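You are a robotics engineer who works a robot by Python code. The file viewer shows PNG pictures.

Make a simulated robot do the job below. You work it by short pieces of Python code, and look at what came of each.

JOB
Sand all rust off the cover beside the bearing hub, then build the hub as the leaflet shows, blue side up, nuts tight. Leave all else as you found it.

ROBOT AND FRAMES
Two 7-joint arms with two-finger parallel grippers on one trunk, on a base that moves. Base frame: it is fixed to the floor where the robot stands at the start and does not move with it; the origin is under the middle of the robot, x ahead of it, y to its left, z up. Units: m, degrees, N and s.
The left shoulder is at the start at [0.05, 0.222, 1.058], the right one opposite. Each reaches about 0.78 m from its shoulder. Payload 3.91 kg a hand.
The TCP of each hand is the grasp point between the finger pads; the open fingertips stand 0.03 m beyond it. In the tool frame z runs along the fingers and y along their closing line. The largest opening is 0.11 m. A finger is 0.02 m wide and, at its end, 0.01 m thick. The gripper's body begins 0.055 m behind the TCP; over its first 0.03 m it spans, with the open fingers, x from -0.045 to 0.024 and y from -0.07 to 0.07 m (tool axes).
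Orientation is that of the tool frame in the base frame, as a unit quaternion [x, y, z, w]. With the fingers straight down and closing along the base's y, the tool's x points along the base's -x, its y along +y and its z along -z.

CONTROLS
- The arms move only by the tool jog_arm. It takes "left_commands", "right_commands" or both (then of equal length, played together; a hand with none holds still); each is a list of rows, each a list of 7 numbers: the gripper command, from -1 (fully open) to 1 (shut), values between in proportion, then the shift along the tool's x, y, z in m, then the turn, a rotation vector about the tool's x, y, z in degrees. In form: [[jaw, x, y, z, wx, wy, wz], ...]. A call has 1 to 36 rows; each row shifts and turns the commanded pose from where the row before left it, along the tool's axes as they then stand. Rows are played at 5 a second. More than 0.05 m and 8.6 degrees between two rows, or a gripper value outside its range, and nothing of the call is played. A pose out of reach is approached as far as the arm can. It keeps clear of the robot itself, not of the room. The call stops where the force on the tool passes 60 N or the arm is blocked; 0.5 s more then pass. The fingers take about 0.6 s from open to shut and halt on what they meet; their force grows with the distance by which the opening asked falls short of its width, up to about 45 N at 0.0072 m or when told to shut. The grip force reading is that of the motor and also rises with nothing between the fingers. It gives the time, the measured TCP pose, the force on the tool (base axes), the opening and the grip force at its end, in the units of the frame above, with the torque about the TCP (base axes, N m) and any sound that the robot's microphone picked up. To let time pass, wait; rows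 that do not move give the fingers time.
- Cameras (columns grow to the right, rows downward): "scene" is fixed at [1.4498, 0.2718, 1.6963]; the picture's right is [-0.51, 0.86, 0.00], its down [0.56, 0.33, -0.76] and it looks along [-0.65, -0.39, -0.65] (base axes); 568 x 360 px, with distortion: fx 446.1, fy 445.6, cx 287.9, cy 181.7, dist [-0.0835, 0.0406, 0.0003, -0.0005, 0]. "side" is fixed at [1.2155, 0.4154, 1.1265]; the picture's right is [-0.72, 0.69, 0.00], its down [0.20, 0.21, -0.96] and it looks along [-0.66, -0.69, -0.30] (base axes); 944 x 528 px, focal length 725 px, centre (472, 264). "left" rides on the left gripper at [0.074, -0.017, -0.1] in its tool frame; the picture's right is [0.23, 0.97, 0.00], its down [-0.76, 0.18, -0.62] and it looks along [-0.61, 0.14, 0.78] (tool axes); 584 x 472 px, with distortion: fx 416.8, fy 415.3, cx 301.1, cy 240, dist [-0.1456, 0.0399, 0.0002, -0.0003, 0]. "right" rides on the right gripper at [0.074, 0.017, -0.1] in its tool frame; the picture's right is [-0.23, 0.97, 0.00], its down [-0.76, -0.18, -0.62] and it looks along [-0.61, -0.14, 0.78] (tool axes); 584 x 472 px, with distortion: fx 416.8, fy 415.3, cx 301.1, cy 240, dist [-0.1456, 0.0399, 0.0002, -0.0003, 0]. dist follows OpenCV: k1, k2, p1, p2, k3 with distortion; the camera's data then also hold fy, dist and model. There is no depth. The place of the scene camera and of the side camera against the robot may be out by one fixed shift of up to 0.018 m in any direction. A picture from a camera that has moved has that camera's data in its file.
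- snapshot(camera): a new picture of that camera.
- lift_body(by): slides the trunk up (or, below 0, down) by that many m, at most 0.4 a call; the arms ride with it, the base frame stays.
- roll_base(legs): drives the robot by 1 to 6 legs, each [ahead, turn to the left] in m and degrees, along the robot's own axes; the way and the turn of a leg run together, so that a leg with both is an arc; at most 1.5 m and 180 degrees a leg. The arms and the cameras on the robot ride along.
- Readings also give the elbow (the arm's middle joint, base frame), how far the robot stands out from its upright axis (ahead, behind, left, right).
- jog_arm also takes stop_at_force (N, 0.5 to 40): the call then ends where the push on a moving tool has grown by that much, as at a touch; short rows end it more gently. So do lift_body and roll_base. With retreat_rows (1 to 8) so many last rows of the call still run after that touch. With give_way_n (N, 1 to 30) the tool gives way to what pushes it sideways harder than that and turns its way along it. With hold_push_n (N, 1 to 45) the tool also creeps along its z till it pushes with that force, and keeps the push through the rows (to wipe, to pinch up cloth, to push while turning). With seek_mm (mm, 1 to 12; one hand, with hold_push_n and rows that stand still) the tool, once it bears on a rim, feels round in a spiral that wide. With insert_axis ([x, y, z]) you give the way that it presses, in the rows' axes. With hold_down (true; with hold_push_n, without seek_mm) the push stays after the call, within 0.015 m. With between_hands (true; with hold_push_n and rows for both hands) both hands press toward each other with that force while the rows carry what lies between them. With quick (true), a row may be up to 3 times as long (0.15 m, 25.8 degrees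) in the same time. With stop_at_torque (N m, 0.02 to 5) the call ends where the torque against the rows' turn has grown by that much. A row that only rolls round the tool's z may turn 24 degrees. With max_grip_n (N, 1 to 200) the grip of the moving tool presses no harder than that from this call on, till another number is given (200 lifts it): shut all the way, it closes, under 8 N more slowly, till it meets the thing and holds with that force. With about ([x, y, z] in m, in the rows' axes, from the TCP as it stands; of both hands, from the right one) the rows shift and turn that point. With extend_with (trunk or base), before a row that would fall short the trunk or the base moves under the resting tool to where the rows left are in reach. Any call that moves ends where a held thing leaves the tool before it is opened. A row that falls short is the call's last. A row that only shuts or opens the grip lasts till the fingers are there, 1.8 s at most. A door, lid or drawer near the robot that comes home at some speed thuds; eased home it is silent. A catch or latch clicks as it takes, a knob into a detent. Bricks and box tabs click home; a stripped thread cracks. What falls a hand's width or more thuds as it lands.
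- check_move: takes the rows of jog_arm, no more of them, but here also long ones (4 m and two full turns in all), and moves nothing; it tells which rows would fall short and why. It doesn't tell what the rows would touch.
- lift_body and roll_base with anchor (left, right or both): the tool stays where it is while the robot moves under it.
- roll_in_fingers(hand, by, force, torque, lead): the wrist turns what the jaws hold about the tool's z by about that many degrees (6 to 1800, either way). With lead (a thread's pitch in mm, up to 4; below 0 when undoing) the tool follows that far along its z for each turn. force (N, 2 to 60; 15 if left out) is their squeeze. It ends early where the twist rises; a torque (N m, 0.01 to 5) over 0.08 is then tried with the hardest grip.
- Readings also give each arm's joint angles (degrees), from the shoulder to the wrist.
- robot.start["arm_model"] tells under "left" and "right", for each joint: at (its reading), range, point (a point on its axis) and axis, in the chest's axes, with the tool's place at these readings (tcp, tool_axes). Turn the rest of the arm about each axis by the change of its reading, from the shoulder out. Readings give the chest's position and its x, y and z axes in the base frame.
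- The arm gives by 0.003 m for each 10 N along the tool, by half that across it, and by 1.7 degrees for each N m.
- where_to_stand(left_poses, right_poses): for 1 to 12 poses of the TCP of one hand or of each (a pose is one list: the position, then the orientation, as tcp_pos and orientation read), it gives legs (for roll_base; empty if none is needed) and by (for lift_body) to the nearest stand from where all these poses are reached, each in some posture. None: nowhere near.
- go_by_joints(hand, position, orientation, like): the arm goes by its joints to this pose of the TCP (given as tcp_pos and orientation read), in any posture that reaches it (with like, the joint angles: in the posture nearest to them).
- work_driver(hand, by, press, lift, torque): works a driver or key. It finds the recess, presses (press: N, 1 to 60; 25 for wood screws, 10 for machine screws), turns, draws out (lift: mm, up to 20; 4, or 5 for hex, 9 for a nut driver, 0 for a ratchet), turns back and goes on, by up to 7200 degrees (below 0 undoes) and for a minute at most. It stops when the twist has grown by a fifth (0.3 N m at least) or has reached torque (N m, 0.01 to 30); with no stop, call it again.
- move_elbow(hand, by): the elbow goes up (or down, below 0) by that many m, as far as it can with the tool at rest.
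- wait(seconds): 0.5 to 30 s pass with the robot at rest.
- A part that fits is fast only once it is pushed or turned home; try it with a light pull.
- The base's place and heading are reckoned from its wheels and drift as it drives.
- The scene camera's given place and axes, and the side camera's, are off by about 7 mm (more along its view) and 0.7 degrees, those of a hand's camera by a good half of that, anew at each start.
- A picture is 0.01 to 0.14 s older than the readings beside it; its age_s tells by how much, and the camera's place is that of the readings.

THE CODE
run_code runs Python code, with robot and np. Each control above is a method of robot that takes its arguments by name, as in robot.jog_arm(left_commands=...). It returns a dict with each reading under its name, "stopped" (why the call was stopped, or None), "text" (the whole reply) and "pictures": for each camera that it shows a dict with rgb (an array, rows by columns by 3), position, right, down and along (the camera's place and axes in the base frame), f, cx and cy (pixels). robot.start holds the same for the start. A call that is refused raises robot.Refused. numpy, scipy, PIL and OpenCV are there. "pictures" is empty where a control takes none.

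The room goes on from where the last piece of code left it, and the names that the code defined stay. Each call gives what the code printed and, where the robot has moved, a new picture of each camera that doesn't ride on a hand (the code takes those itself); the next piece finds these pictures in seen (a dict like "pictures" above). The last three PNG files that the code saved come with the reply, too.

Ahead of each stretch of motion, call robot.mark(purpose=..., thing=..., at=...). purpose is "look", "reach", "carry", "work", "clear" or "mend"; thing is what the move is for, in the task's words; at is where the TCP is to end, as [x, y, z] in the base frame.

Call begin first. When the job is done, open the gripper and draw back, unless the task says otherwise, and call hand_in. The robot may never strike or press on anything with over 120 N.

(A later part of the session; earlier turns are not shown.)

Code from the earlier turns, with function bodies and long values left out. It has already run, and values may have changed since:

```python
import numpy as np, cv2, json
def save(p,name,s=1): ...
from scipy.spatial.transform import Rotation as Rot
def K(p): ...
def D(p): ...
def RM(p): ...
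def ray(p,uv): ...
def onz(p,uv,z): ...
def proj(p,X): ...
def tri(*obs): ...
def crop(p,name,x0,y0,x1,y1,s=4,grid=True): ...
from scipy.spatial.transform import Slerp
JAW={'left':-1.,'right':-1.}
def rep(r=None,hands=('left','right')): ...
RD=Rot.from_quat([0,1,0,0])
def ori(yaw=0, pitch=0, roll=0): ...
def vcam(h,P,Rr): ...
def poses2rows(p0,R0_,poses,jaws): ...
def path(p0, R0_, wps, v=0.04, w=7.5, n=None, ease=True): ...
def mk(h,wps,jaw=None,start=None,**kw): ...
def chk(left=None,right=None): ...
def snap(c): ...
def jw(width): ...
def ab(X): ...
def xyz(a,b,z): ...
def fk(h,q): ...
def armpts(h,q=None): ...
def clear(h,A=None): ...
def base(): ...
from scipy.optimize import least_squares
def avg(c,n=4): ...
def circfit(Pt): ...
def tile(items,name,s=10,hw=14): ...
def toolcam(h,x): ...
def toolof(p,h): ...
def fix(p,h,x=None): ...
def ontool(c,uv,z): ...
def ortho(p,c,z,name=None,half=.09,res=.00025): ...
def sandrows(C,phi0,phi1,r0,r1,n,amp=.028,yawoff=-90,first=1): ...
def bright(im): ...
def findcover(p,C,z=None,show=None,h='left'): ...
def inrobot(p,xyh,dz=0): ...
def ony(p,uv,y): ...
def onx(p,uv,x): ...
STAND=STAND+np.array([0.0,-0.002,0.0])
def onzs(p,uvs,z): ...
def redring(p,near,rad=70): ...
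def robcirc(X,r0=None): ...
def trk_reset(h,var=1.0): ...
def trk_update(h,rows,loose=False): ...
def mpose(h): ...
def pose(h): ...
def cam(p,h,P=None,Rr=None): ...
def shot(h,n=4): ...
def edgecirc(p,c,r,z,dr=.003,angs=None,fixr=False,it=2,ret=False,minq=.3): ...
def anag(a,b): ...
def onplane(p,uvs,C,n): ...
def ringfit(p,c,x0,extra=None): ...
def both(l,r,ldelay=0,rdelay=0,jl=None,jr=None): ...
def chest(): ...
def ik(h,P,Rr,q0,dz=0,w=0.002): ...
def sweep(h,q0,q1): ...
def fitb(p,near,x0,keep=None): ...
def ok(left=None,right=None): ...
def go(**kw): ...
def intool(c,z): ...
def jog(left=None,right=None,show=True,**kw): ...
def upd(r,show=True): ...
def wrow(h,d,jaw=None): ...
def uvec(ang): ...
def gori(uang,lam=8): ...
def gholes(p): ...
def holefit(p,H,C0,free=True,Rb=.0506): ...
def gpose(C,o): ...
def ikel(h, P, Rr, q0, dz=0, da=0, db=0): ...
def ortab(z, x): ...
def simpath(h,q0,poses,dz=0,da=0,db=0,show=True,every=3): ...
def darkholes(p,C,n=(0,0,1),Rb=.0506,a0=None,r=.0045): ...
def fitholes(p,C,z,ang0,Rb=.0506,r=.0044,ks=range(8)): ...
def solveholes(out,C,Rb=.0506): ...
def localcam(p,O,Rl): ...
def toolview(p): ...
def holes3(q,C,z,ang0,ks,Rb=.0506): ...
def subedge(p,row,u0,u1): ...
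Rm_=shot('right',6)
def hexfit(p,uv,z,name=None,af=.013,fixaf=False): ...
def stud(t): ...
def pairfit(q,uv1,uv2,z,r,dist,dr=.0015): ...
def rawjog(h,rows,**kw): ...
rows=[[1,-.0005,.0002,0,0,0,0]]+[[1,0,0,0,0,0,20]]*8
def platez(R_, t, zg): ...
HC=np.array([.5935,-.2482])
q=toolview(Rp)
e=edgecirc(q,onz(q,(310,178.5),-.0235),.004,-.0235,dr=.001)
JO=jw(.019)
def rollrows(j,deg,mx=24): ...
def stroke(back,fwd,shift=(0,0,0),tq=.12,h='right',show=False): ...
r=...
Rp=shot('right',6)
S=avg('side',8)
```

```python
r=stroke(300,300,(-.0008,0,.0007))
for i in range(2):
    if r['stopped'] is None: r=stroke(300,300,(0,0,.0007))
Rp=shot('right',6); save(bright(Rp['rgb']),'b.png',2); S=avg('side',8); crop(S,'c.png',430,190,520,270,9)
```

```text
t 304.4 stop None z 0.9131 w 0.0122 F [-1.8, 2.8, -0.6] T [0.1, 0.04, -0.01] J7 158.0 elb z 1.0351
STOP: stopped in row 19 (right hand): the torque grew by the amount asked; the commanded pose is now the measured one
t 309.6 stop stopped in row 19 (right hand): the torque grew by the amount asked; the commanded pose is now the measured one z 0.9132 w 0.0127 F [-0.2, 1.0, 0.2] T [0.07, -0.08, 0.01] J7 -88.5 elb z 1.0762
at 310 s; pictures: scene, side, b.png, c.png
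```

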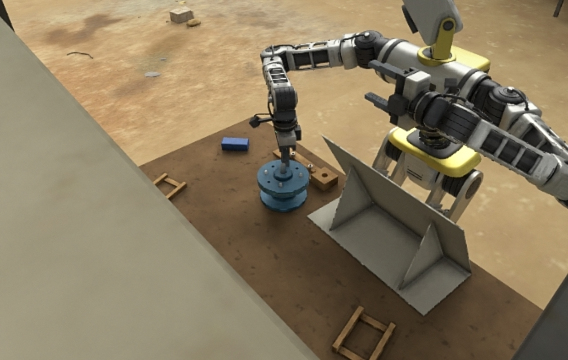

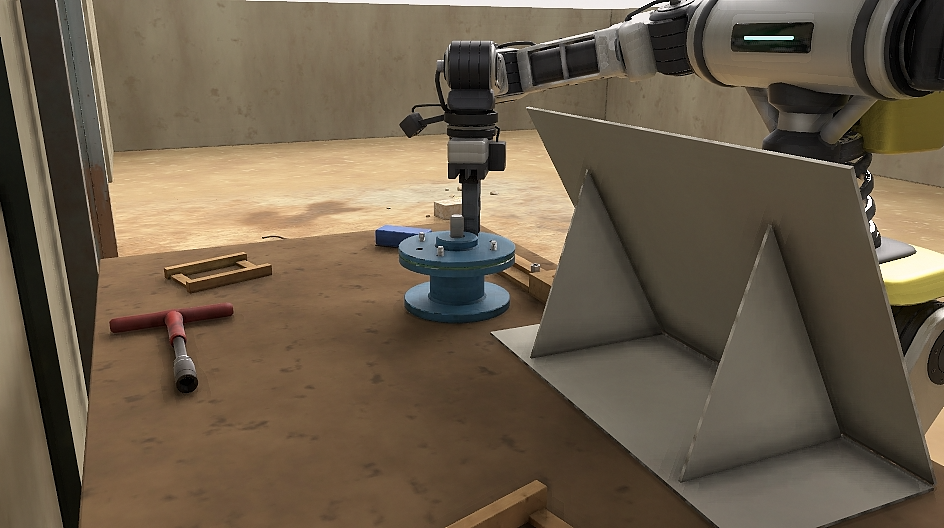

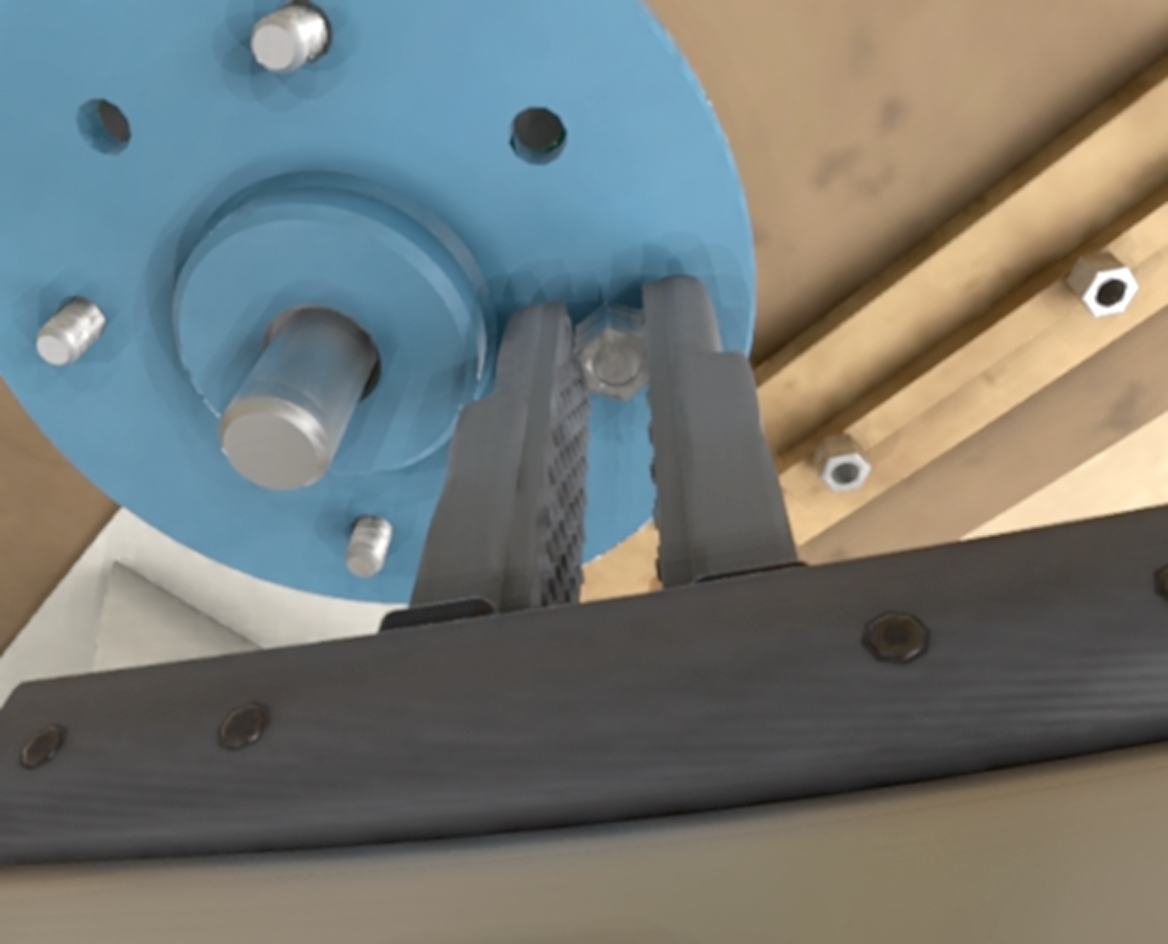

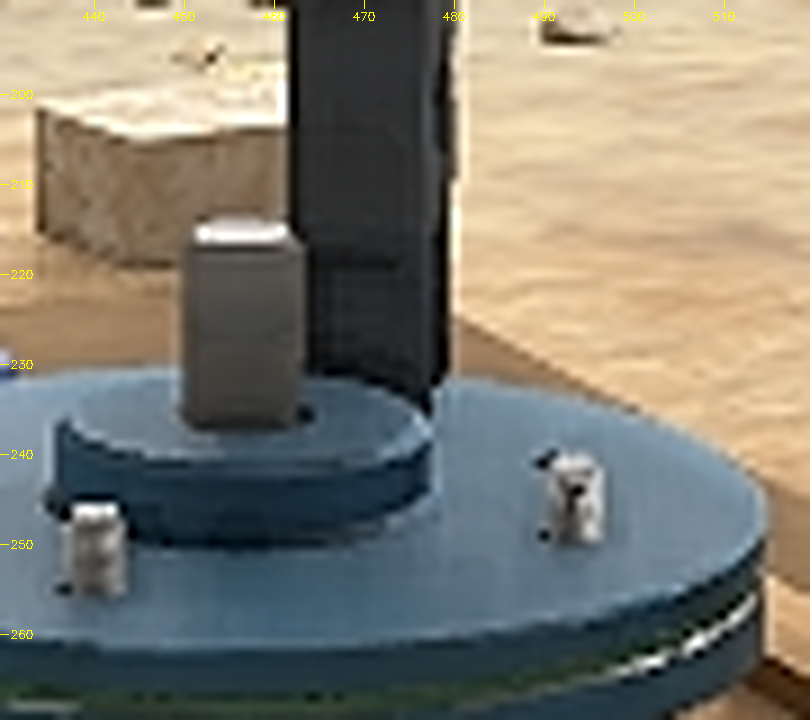

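```python
q=toolview(Rp); crop(bright(Rp['rgb']),'a.png',275,135,340,210,12)
c,z,e=pairfit(q,(269,67.5),(52,63),-.033,.0045,.0506*np.sqrt(2),dr=.002); print(c,z,e)
m=(c[0]+c[1])/2; u=(c[1]-c[0])/np.linalg.norm(c[1]-c[0]); n=np.array([-u[1],u[0]]); n*=np.sign(n[0]); Cc=m+n*.0506/np.sqrt(2); v=c[0]-Cc; a=np.arctan2(v[1],v[0])-np.pi/4; sv=Cc+.0506*np.array([np.cos(a),np.sin(a)]); print(Cc,sv)
Rw=Rp['R']*RD.inv(); print('hub',Rp['P']+Rw.apply([*Cc,z]),'yaw',Rw.as_euler('zyx',degrees=True))
for hh in(.0095,.0105,.012): print(hh,proj(q,[*sv,z+hh]).round(1))
for uv in((555,145.5),(423,235.5)): print(hexfit(Rp,uv,.828))
```

```text
[array([-0.03628994, -0.00453003]), array([-0.05651998, -0.07317015])] -0.03509440861402559 [(array([-0.03629, -0.00453]), 0.00459, 114, 120), (array([-0.05652, -0.07317]), 0.00459, 118, 120)]
[-0.0120849  -0.04896511] [ 0.00221989 -0.00042922]
hub [ 0.5928556  -0.24714017  0.87813308] yaw [1.28560688e+02 1.07010922e-01 3.05910975e-01]
0.0095 [[307.7 181.9]]
0.0105 [[307.8 183.3]]
0.012 [[307.8 185.6]]
(array([ 0.4274, -0.3092]), np.float64(11.0), np.float64(0.0125), 88)
(array([ 0.4552, -0.2308]), np.float64(11.2), np.float64(0.0127), 82)
at 310 s; pictures: a.png
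```

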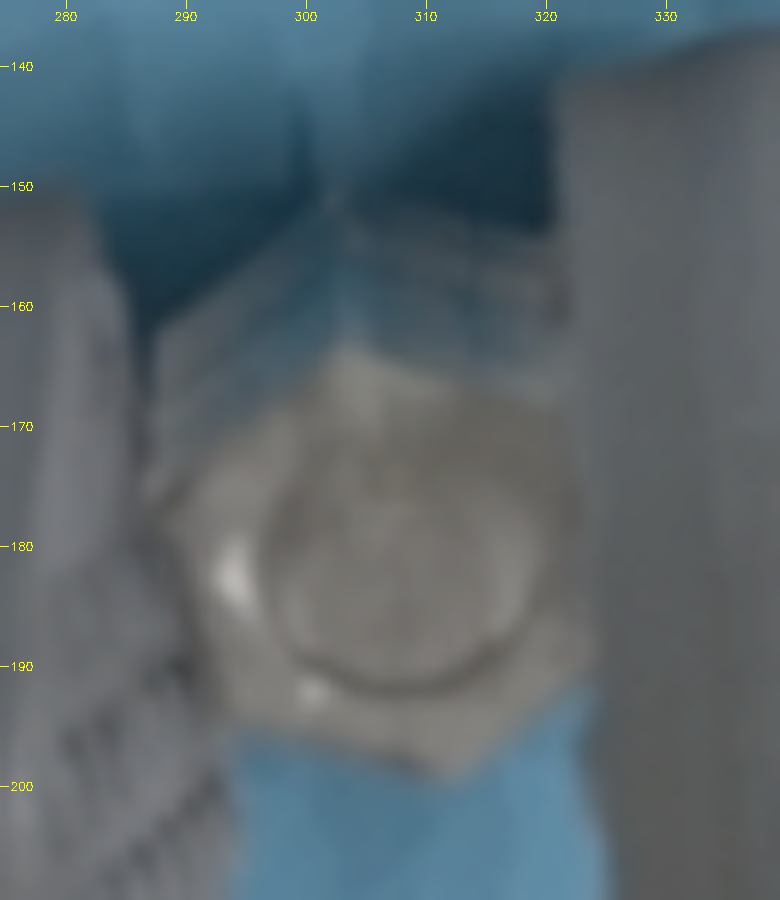

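```python
Cs=avg('scene',10); S=avg('side',8)
tile([(Cs,(322,135)),(Cs,(283,165)),(S,(527.5,107.5)),(S,(456.3,215)),(Cs,(308,217)),(S,(490.5,331.5)),(S,(853,167)),(Cs,(462,231))],'a.png')
Ll=shot('left',4); save(Ll,'b.png',2)
print(ab(STAND.min(0)),np.array([ab(x) for x in STAND]).min(0),np.array([ab(x) for x in STAND]).max(0))
```

```text
[0.4883 0.0269 0.805 ] [0.4701 0.0722 0.805 ] [0.6102 0.4971 1.061 ]
at 310 s; pictures: a.png, b.png
```

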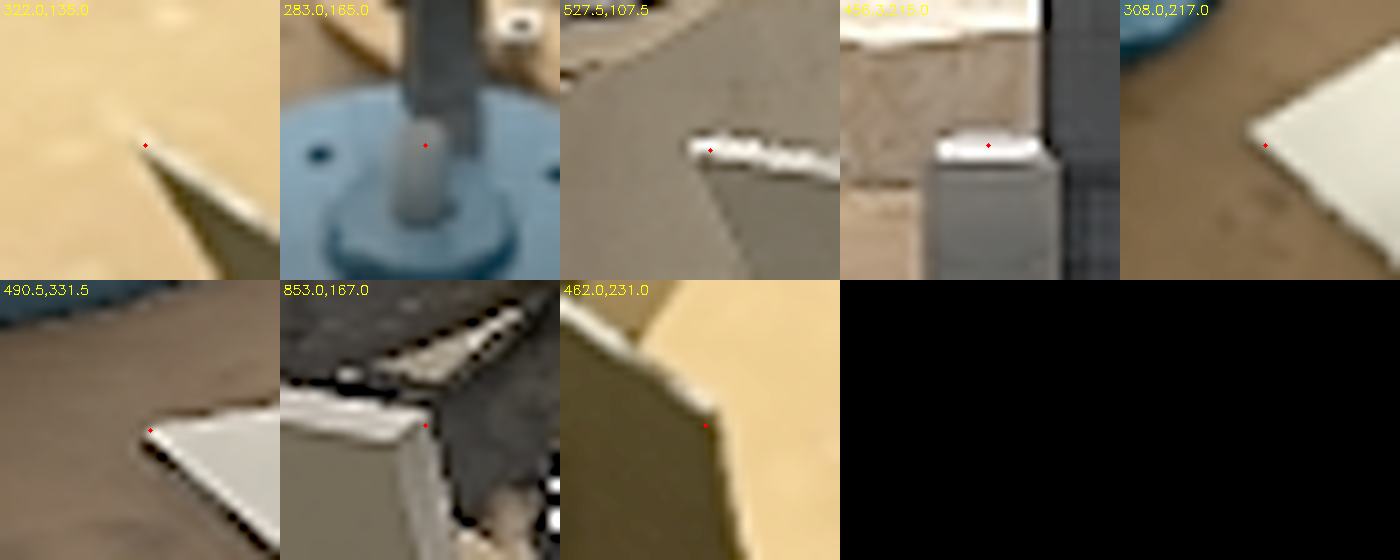

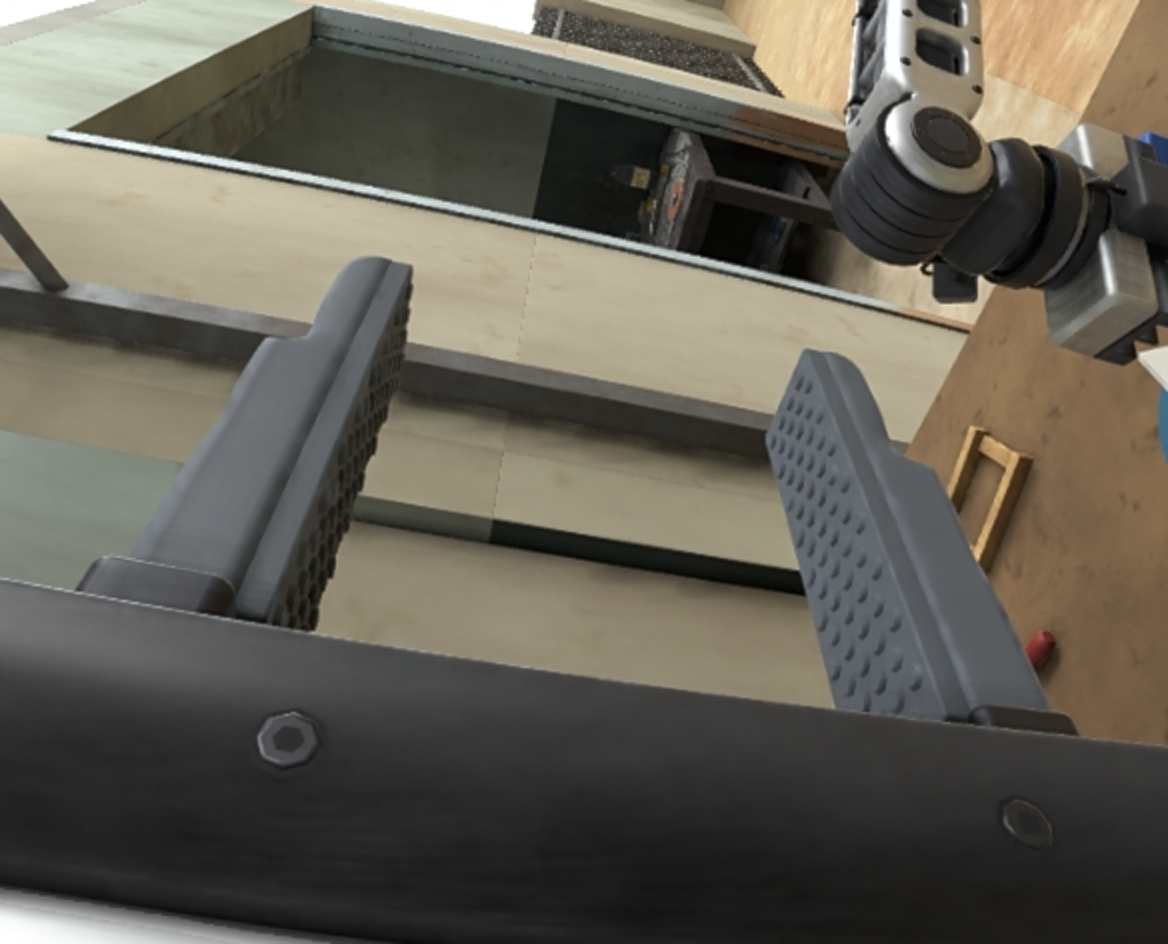

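```python
HC=np.array([.5932,-.2478]); top=np.r_[HC,.9185]
ds=proj(S,top)[0]-(456.3,215.3); dc=proj(Cs,top)[0]-(282.7,164.2); print(ds,dc)
X,res=tri((S,np.array((525.8,107.2))+ds),(Cs,np.array((321.6,134.3))+dc)); print(ab(X),res)
X,res=tri((S,np.array((525.8,107.2))+ds),(Cs,np.array((321.6,134.3))+dc),(Ll,(569,178))); print(ab(X),res)
X,res=tri((S,np.array((490,332))+ds),(Cs,np.array((306.5,215.7))+dc)); print('base back corner',ab(X),res)
print('base corner from right cam',ab(onz(Rp,(60,254),.805)), 'front corner',ab(onz(Rm_,(526,156),.805)))
X,res=tri((S,np.array((853,166))+ds),(Cs,np.array((463,230))+dc)); print('far top corner',ab(X),res)
for t in(43,133,223,313): print(t,ab([*stud(t),0]).round(4))
```

```text
[ 8.40638134 -6.42051806] [ 2.04057553 -3.55152396]
[0.6034 0.0839 1.0612] [array([ 0.5, -0.2]), array([-0.2,  0.1])]
[0.6056 0.0844 1.0638] [array([-1. , -2.6]), array([-0.7, -0.3]), array([7. , 0.5])]
base back corner [0.6451 0.0855 0.7997] [array([ 0.5, -0.3]), array([-0.2,  0.1])]
base corner from right cam [0.6468 0.137  0.805 ] front corner [0.4565 0.0896 0.805 ]
far top corner [0.6069 0.5073 1.0576] [array([ 1.1, -0.3]), array([-0.3,  0. ])]
43 [0.6794 0.009  0.    ]
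133 [0.6079 0.0115 0.    ]
223 [ 0.6054 -0.06    0.    ]
313 [ 0.6769 -0.0625  0.    ]
at 310 s; pictures: none, as the robot has not moved
```

```python
def overnut(N,yaw,name):
    P,Rr=pose('right'); O=ori(yaw)
    robot.mark(purpose='reach',thing=name,at=[float(N[0]),float(N[1]),.8515])
    rows=[[JO,0,0,0,0,0,0]]+mk('right',[(P+[0,0,.028],Rr),(np.r_[N*.8+.2*P[:2],.94],O),(np.r_[N,.868],O)],jaw=JO,v=.025,w=8)
    for x in rows[4:]: x[0]=jw(.024)
    r=go(right=rows); Rn=shot('right',6); h=hexfit(Rn,proj(Rn,[*N,.828])[0],.828,'a.png'); print(h,'offset',(h[0]-pose('right')[0][:2]).round(4)); save(bright(Rn['rgb']),'b.png',1)
    return Rn,h
Rn,h=overnut(np.array([.4560,-.2302]),101,'second nut')
```

```text
t 312.3 stopped: None
  right [0.456, -0.2286, 0.8663] [0.771, -0.637, 0.002, 0.0] F [-0.1, -0.7, 0.7] T [0.0, -0.03, -0.07] w 0.0247 g 0.0 J [59.4, 60.9, -77.0, 135.7, 69.7, -90.6, -47.7] elb [0.2679, -0.4495, 1.0623]
  extra {"right joints allow a turn about the tool's z of": [230.0, -120.0], 'stops so far': 1}
  trk right [ 0.456  -0.2294  0.8671] [-1.0094e+02  9.0000e-02  7.0000e-02]
(array([ 0.4567, -0.2311]), np.float64(12.9), np.float64(0.0125), 52) offset [ 0.0007 -0.0017]
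at 312 s; pictures: scene, side, a.png, b.png
```

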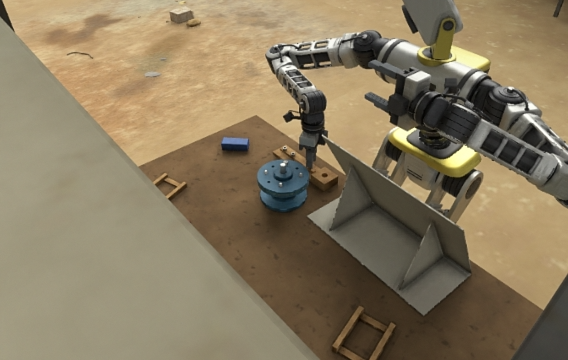

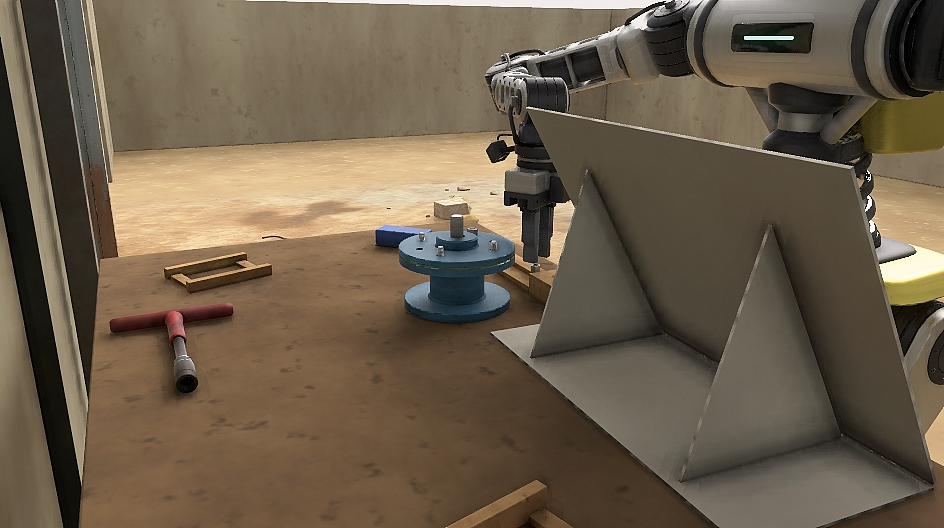

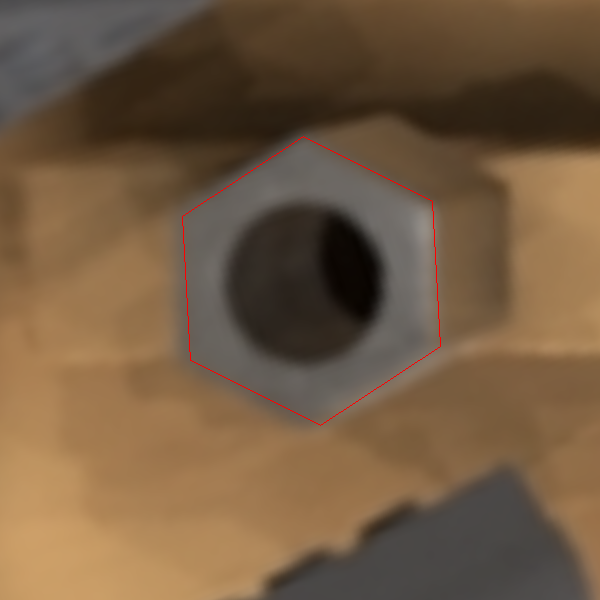

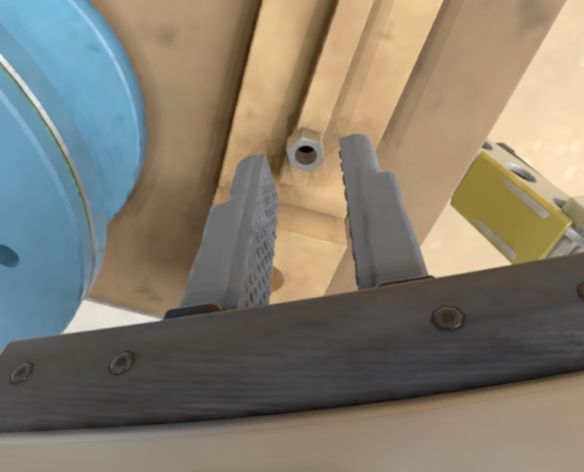

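```python
def takenut(Rn,c,yaw,t,yaw2,name,via=None):
    e=edgecirc(Rn,c,.004,.828,dr=.0012); print('nut',e); O=ori(yaw); O2=ori(yaw2)
    r=go(right=mk('right',[(np.r_[e[0],.8513],O)],jaw=jw(.024),v=.008)+[[1,0,0,0,0,0,0]],show=False)
    print('w',r['right_gripper_width'],r['right_grasp_force'])
    robot.mark(purpose='carry',thing=name,at=[*map(float,stud(t)),.92])
    P,Rr=pose('right'); sl=Slerp([0,1],Rot.concatenate([O,O2]))
    w=[(P+[0,0,.035],O)]+[(np.array(v),sl(f)) for v,f in via]+[(np.r_[stud(t),.935],O2)]
    r=go(right=mk('right',w,v=.028)); return shot('right',6)
def hubfit(R_,feats,show=True):
    # feats: list of (kind,table angle); kind h = spare hole, s = stud top, c = shaft top
    q=toolview(R_); Rw=R_['R']*RD.inv(); yaw=np.degrees(np.arctan2(*Rw.apply([1,0,0])[1::-1]))
    x=np.r_[Rw.inv().apply(np.r_[HC,.8786]-R_['P']),0.]
    def pt(x,k,t):
        a=np.radians(t-20.4-yaw+x[3]); rb=0 if k=='c' else .0506
        return x[:3]+[rb*np.cos(a),rb*np.sin(a),{'h':0,'s':.0114,'c':.0395}[k]]
    for it in range(3):
        obs=[]
        for k,t in feats:
            X=pt(x,k,t); uv=proj(q,X)[0]
            if not(10<uv[0]<574 and 10<uv[1]<330): continue
            r0={'h':.00455,'s':.00305,'c':.007}[k]; e=edgecirc(q,X,r0,X[2],dr=(.0025 if k!='s' else .0015) if it==0 else .0009,it=3)
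            if e[2]>.6*e[3] and abs(e[1]-r0)<.0005: obs.append((k,t,proj(q,[*e[0],X[2]])[0],e[1]))
        x0=x.copy()
        def res(x): return np.r_[np.concatenate([(proj(q,pt(x,k,t))[0]-uv)*(1 if k=='h' else .6) for k,t,uv,_ in obs]),x[3]*1.0,(x[2]-x0[2])*100]
        s=least_squares(res,x,x_scale=[.001,.001,.001,1]); x=s.x
    if show: print('used',[(k,t,rr) for k,t,_,rr in obs],'res',s.fun.round(1),'x',x.round(4),'hub',(R_['P']+Rw.apply(x[:3])).round(4))
    return x,pt,q,Rw
Ro=takenut(Rn,h[0],101,43,161,'second nut',via=[(xyz(.535,-.055,.962),.3),(xyz(.66,-.005,.968),.95)])
save(bright(Ro['rgb']),'b.png',2); S=avg('side',8); crop(S,'c.png',400,190,490,270,9)
x,pt,q,Rw=hubfit(Ro,[('h',358),('h',268),('s',313),('c',0)]); print(pt(x,'s',43),edgecirc(q,[0,0],.004,-.0233,dr=.0018))
```

```text
nut (array([ 0.45672, -0.23066]), 0.00399, 120, 120)
w 0.0125 15.8
t 317.2 stopped: None
  right [0.6392, -0.2292, 0.9353] [0.986, -0.165, -0.001, -0.002] F [0.2, 0.1, 0.6] T [0.02, -0.01, 0.02] w 0.0124 g 17.8 J [76.7, 34.1, -74.1, 94.4, 79.8, -99.0, -122.8] elb [0.4048, -0.3912, 1.083]
  extra {"right joints allow a turn about the tool's z of": [300.0, -50.0], 'stops so far': 1}
  trk right [ 0.6397 -0.2286  0.9351] [-1.61e+02 -4.00e-02  6.00e-02]
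used [('h', 358, 0.00456), ('h', 268, 0.00449), ('s', 313, 0.00303), ('c', 0, 0.00711)] res [-0.2  0.  -0.7 -0.7  1.   0.4  0.4  0.5 -0.4  0. ] x [ 0.0384  0.0325 -0.0561 -0.3624] hub [ 0.5928 -0.2468  0.879 ]
[ 0.00031704 -0.00085733 -0.04465914] (array([-0.00122,  0.00018]), 0.00439, 77, 120)
at 317 s; pictures: scene, side, b.png, c.png
```

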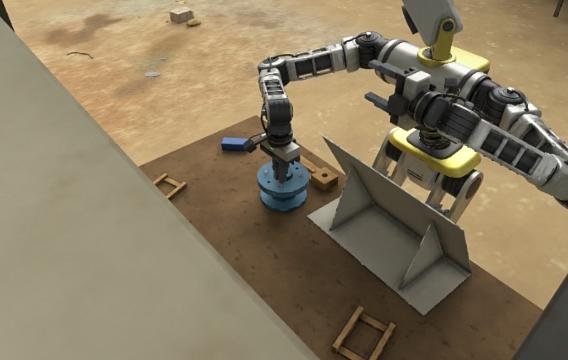

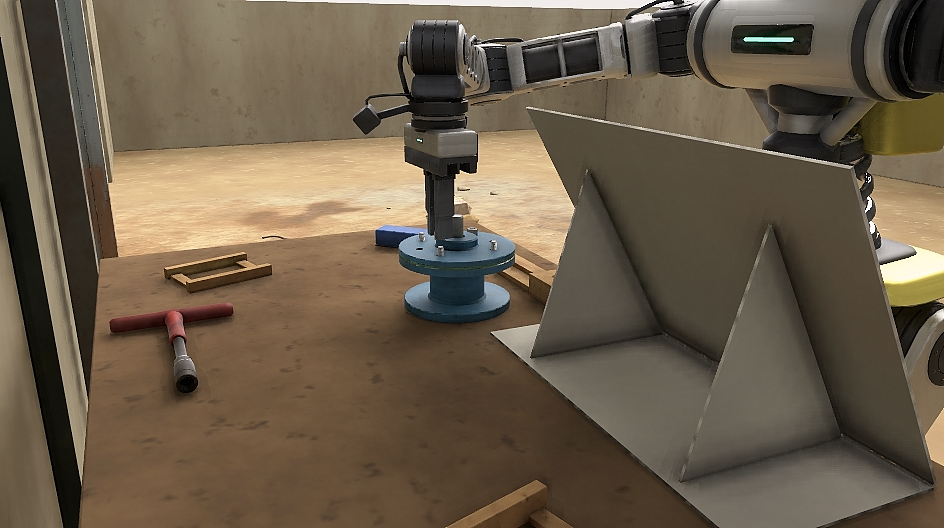

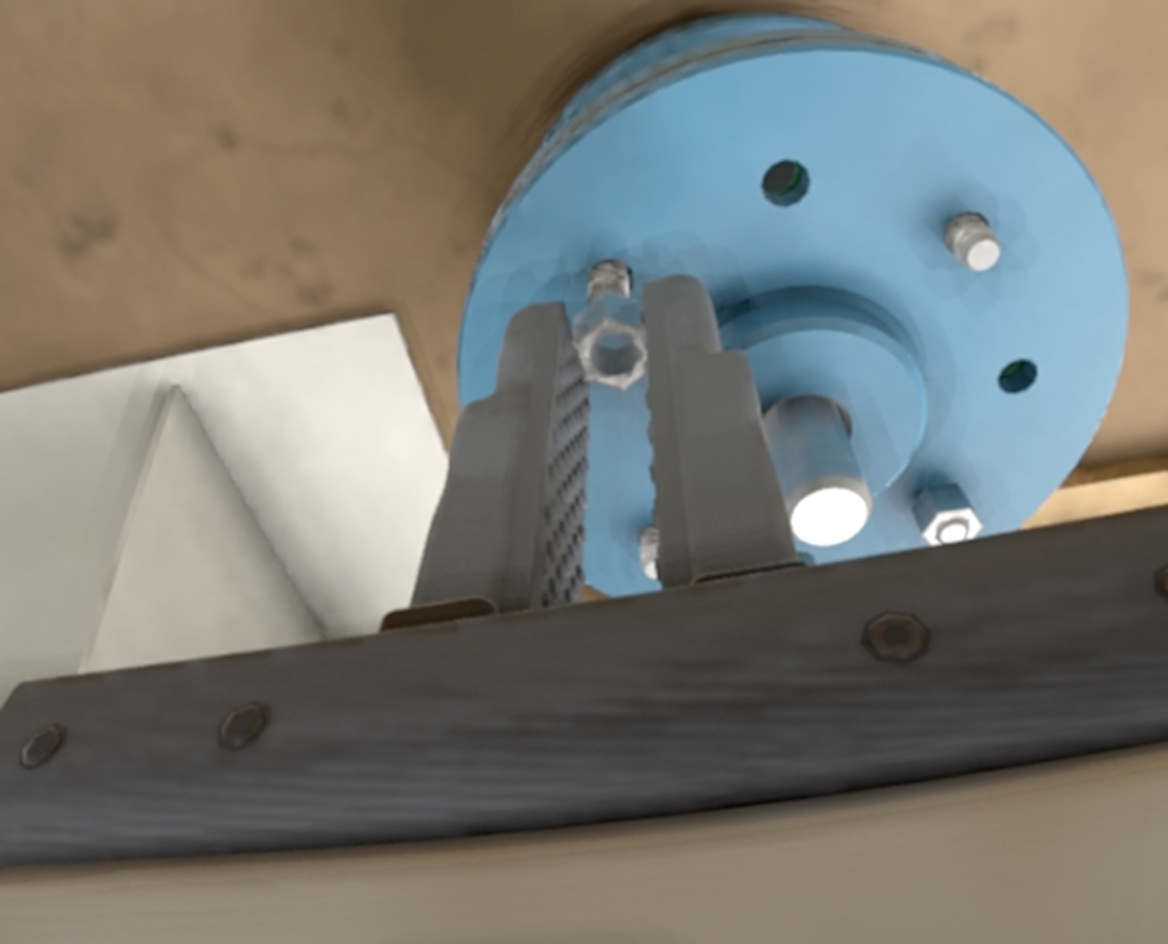

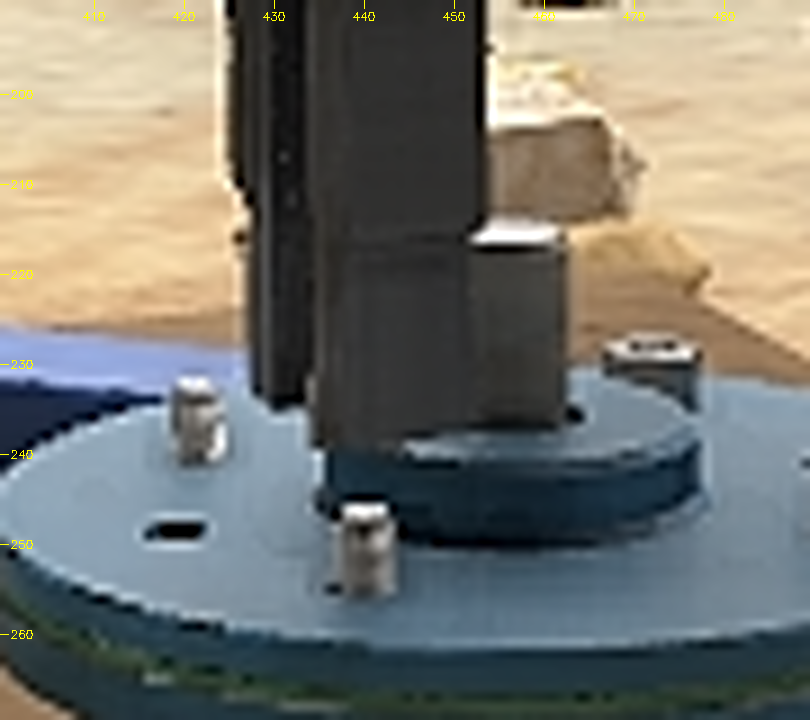

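```python
def nutpos(R_,z=-.0233):
    q=toolview(R_); best=None
    for x0 in(-.002,-.001,0,.001):
        e=edgecirc(q,[x0,0],.004,z,dr=.0007,fixr=True,it=3)
        if best is None or e[2]>best[2]: best=e
    return best
def seton(R_,t,feats):
    x,pt,q,Rw=hubfit(R_,feats,False); s=pt(x,'s',t); n=nutpos(R_); d=s[:2]-n[0]; print('stud',s.round(4),'nut',n,'d',d.round(4))
    gap=-s[2]-.033; dd=Rw.apply([d[0]+.0003,d[1],0])
    rows=[wrow('right',dd+[0,0,-(gap-.002)/2]),wrow('right',[0,0,-(gap-.002)/2])]+[wrow('right',[0,0,-.0012])]*9
    r=jog(right=rows,stop_at_force=3)
    R2=shot('right',6); x,pt,q,Rw=hubfit(R2,feats); s=pt(x,'s',t); n=nutpos(R2); print('stud',s.round(4),'nut',n,'d',(s[:2]-n[0]).round(4))
    crop(bright(R2['rgb']),'b.png',270,120,345,205,10)
    return R2,s,n
crop(bright(Ro['rgb']),'a.png',270,120,345,205,10)
FA=[('h',358),('h',268),('s',313),('c',0)]
Rp,s,n=seton(Ro,43,FA)
```

```text
stud [ 0.0003 -0.0009 -0.0447] nut (array([-0.00101, -0.00011]), 0.004, 78, 120) d [ 0.0013 -0.0007]
t 318.7 stopped: stopped in row 5 (right hand): the force on the tool changed by as much as was asked; the commanded pose now lies on the row's line, as far along as the tool got
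  right [0.6396, -0.2287, 0.924] [0.986, -0.166, 0.0, -0.002] F [0.7, 0.1, 1.0] T [-0.04, 0.0, -0.02] w 0.0124 g 17.1 J [75.6, 34.0, -74.6, 94.5, 78.8, -97.9, -122.6] elb [0.4027, -0.3879, 1.0806]
  extra {"right joints allow a turn about the tool's z of": [300.0, -50.0], 'stops so far': 1, 'stopped in row 5 (right hand)': "the force on the tool changed by as much as was asked; the commanded pose now lies on the row's line, as far along as the tool got"}
  trk right [ 0.6396 -0.2287  0.924 ] [-1.6097e+02 -4.0000e-02  1.0000e-01]
used [('h', 358, 0.00455), ('h', 268, 0.0045), ('s', 313, 0.00302), ('c', 0, 0.00702)] res [-0.2  0.  -0.9 -0.8  1.   0.4  0.6  0.7 -0.3 -0. ] x [ 0.0374  0.034  -0.0457 -0.3104] hub [ 0.5932 -0.2485  0.8783]
stud [-0.0006  0.0005 -0.0343] nut (array([-0.001  , -0.00013]), 0.004, 81, 120) d [0.0004 0.0007]
at 319 s; pictures: scene, side, a.png, b.png
```

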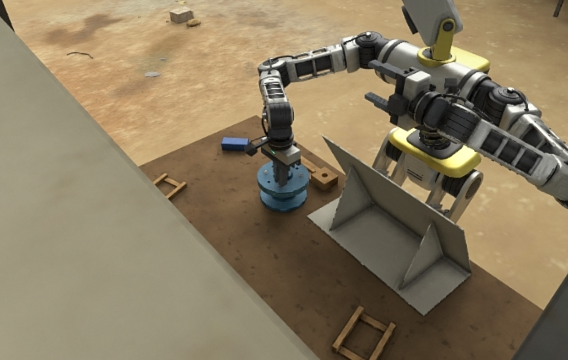

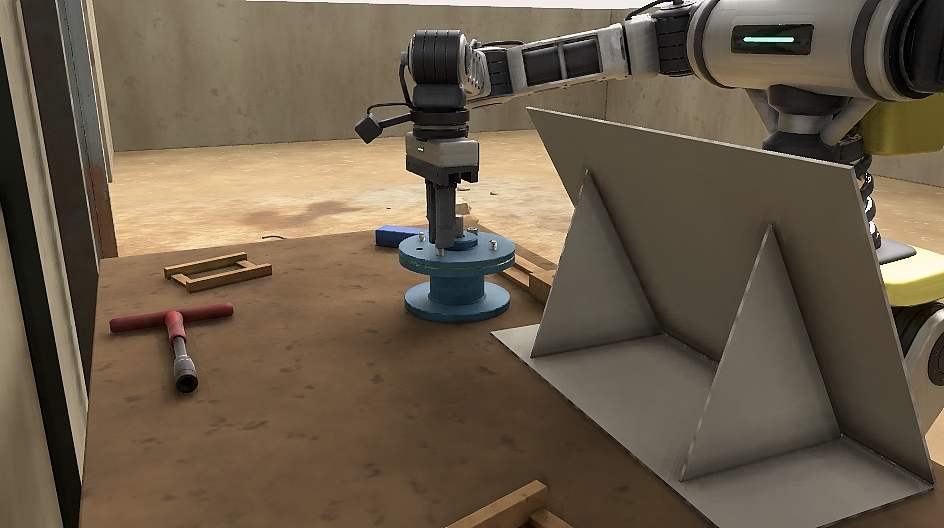

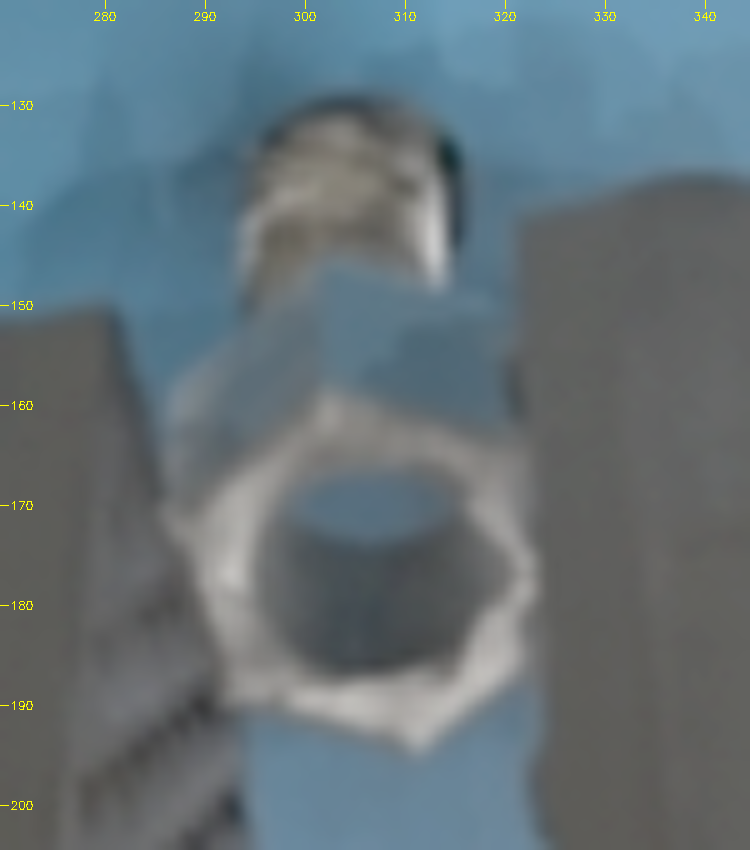

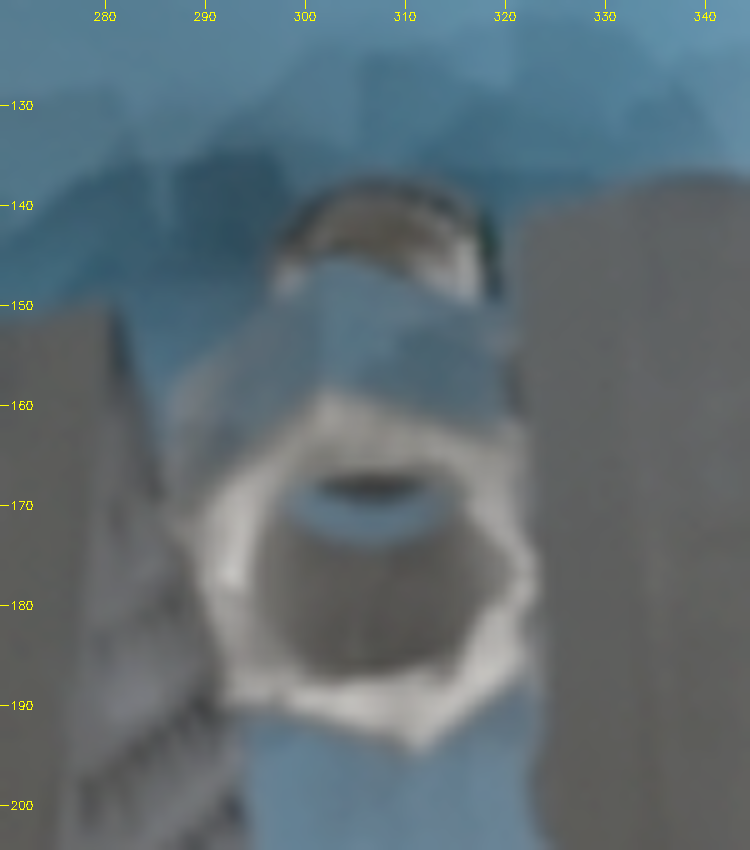

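```python
def startnut(s,n,deg,name,f=.8):
    d=(s[:2]-n[0])*f
    robot.mark(purpose='work',thing=name,at=[*map(float,pose('right')[0][:2]),.913])
    k=int(np.ceil(deg/20))
    rows=[[1,-float(d[0]),float(d[1]),0,0,0,0]]+[[1,0,0,0,0,0,deg/k]]*k
    return rawjog('right',rows,hold_push_n=5,about=[-float(n[0][0]),float(n[0][1]),0],stop_at_torque=.15)
r=startnut(s,n,150,'second nut')
Rp=shot('right',6); save(bright(Rp['rgb']),'b.png',2); S=avg('side',8); crop(S,'c.png',400,190,490,270,9)
x,pt,q,Rw=hubfit(Rp,FA+[('h',178),('s',133)]); print(pt(x,'s',43),nutpos(Rp))
```

```text
t 320.9 stopped: None
  left [0.6321, 0.0111, 1.2584] [-0.128, -0.694, 0.696, 0.128] F [0.6, -0.2, -0.1] T [0.03, 0.0, 0.02] w 0.0639 g 0.1 J [88.7, 60.8, -63.8, 112.6, -17.7, 43.0, -144.7] elb [0.6045, 0.4366, 1.1434]
  right [0.6408, -0.2282, 0.9188] [-0.093, 0.996, 0.002, -0.001] F [0.4, -1.9, 5.3] T [-0.05, 0.0, 0.02] w 0.0124 g 18.0 J [65.5, 30.6, -61.3, 94.0, 69.5, -105.9, 24.8] elb [0.4029, -0.3761, 1.0364]
  extra {"right joints allow a turn about the tool's z of": [150.0, -200.0], 'stops so far': 1}
used [('h', 358, 0.00461), ('s', 313, 0.00308), ('c', 0, 0.00743)] res [ 0.3 -0.4 -0.5  0.2  0.   0.3 -0.1 -0. ] x [-0.0488 -0.0119 -0.0418 -0.1377] hub [ 0.595  -0.2487  0.877 ]
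[ 0.00077162 -0.00152752 -0.03043936] (array([-1.19e-03, -5.00e-05]), 0.004, 120, 120)
at 321 s; pictures: scene, side, b.png, c.png
```

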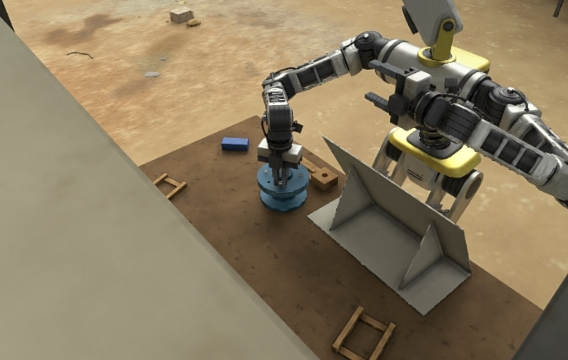

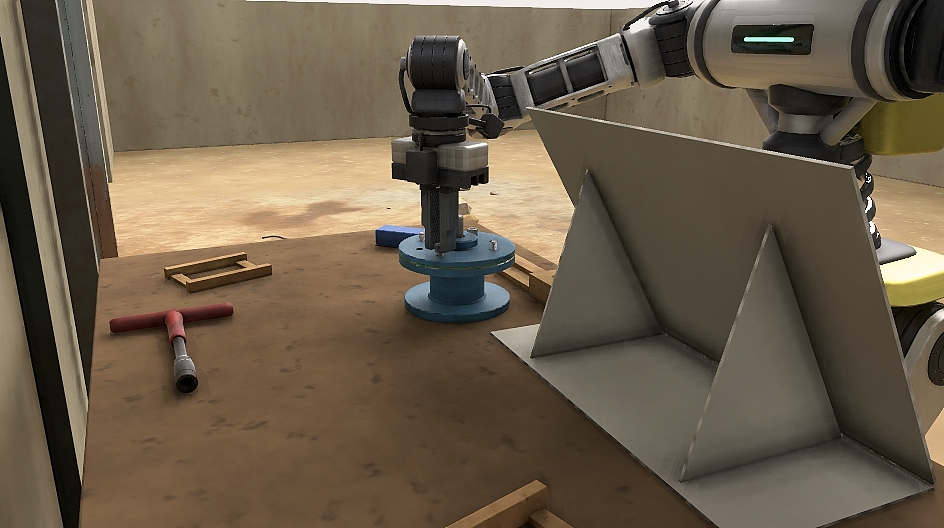

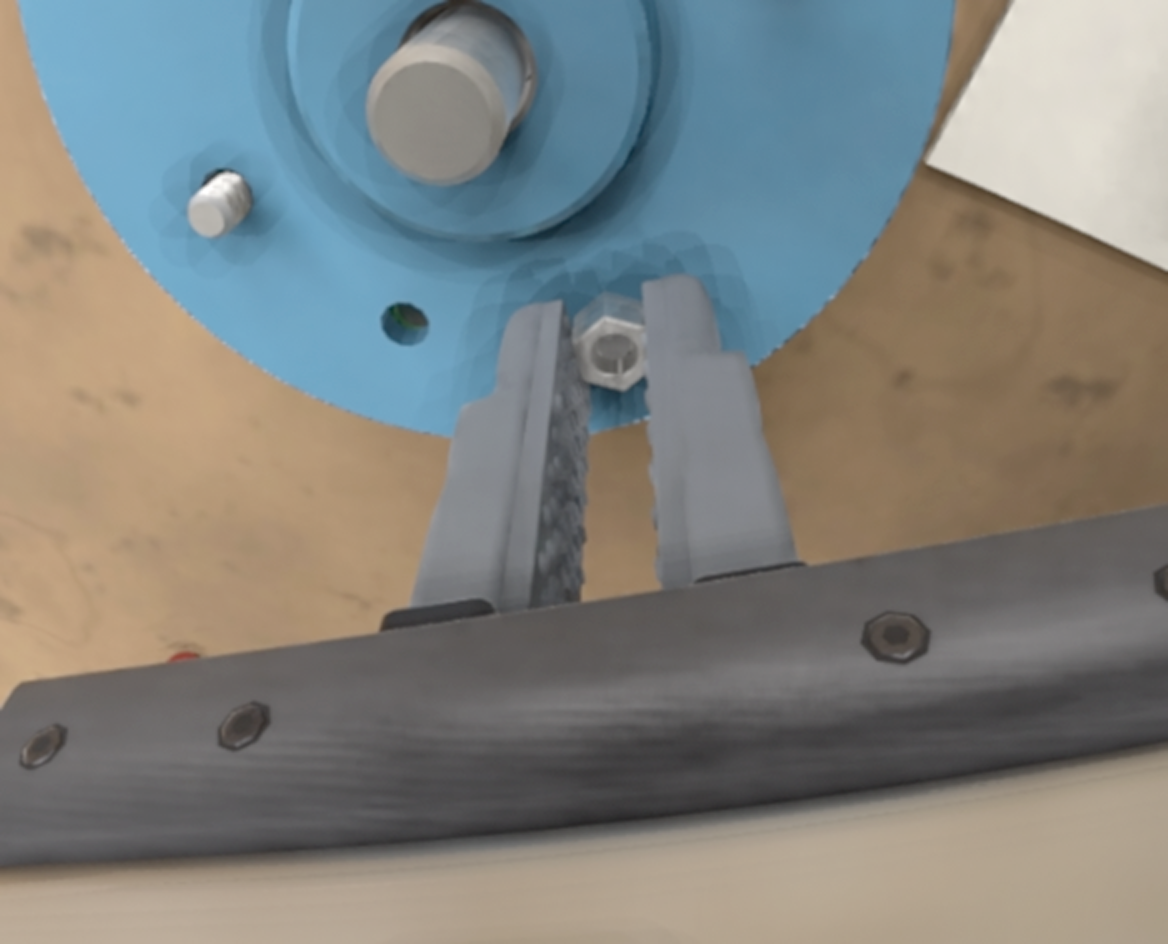

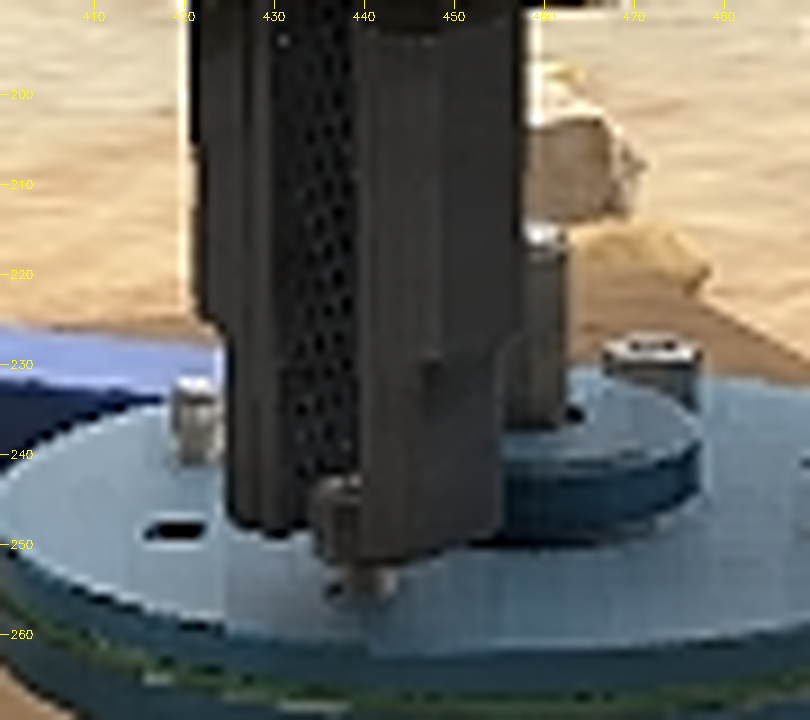

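```python
r=stroke(180,180,(.001,0,0))
for i in range(2):
    if r['stopped'] is None: r=stroke(180,180,(0,0,.0004))
Rp=shot('right',6); save(bright(Rp['rgb']),'b.png',2); S=avg('side',8); crop(S,'c.png',400,190,490,270,9)
x,pt,q,Rw=hubfit(Rp,FA+[('h',178),('s',133)]); print(pt(x,'s',43),nutpos(Rp))
```

```text
t 326.6 stop None z 0.9152 w 0.0124 F [3.9, -0.4, 0.5] T [-0.01, 0.01, 0.01] J7 26.1 elb z 1.0431
t 331.7 stop None z 0.9164 w 0.0124 F [2.9, -0.8, 0.1] T [0.05, -0.14, 0.01] J7 26.1 elb z 1.0444
t 336.9 stop None z 0.9157 w 0.0124 F [4.7, 0.5, -0.6] T [0.0, -0.07, 0.0] J7 26.0 elb z 1.046
used [('h', 358, 0.00465), ('s', 313, 0.00307)] res [ 0.1 -0.2 -0.1  0.3 -0.3  0. ] x [-0.0484 -0.0124 -0.0394 -0.34  ] hub [ 0.5958 -0.2491  0.8761]
[ 0.00112184 -0.00205025 -0.02799628] (array([-0.00066, -0.0003 ]), 0.004, 101, 120)
at 337 s; pictures: scene, side, b.png, c.png
```

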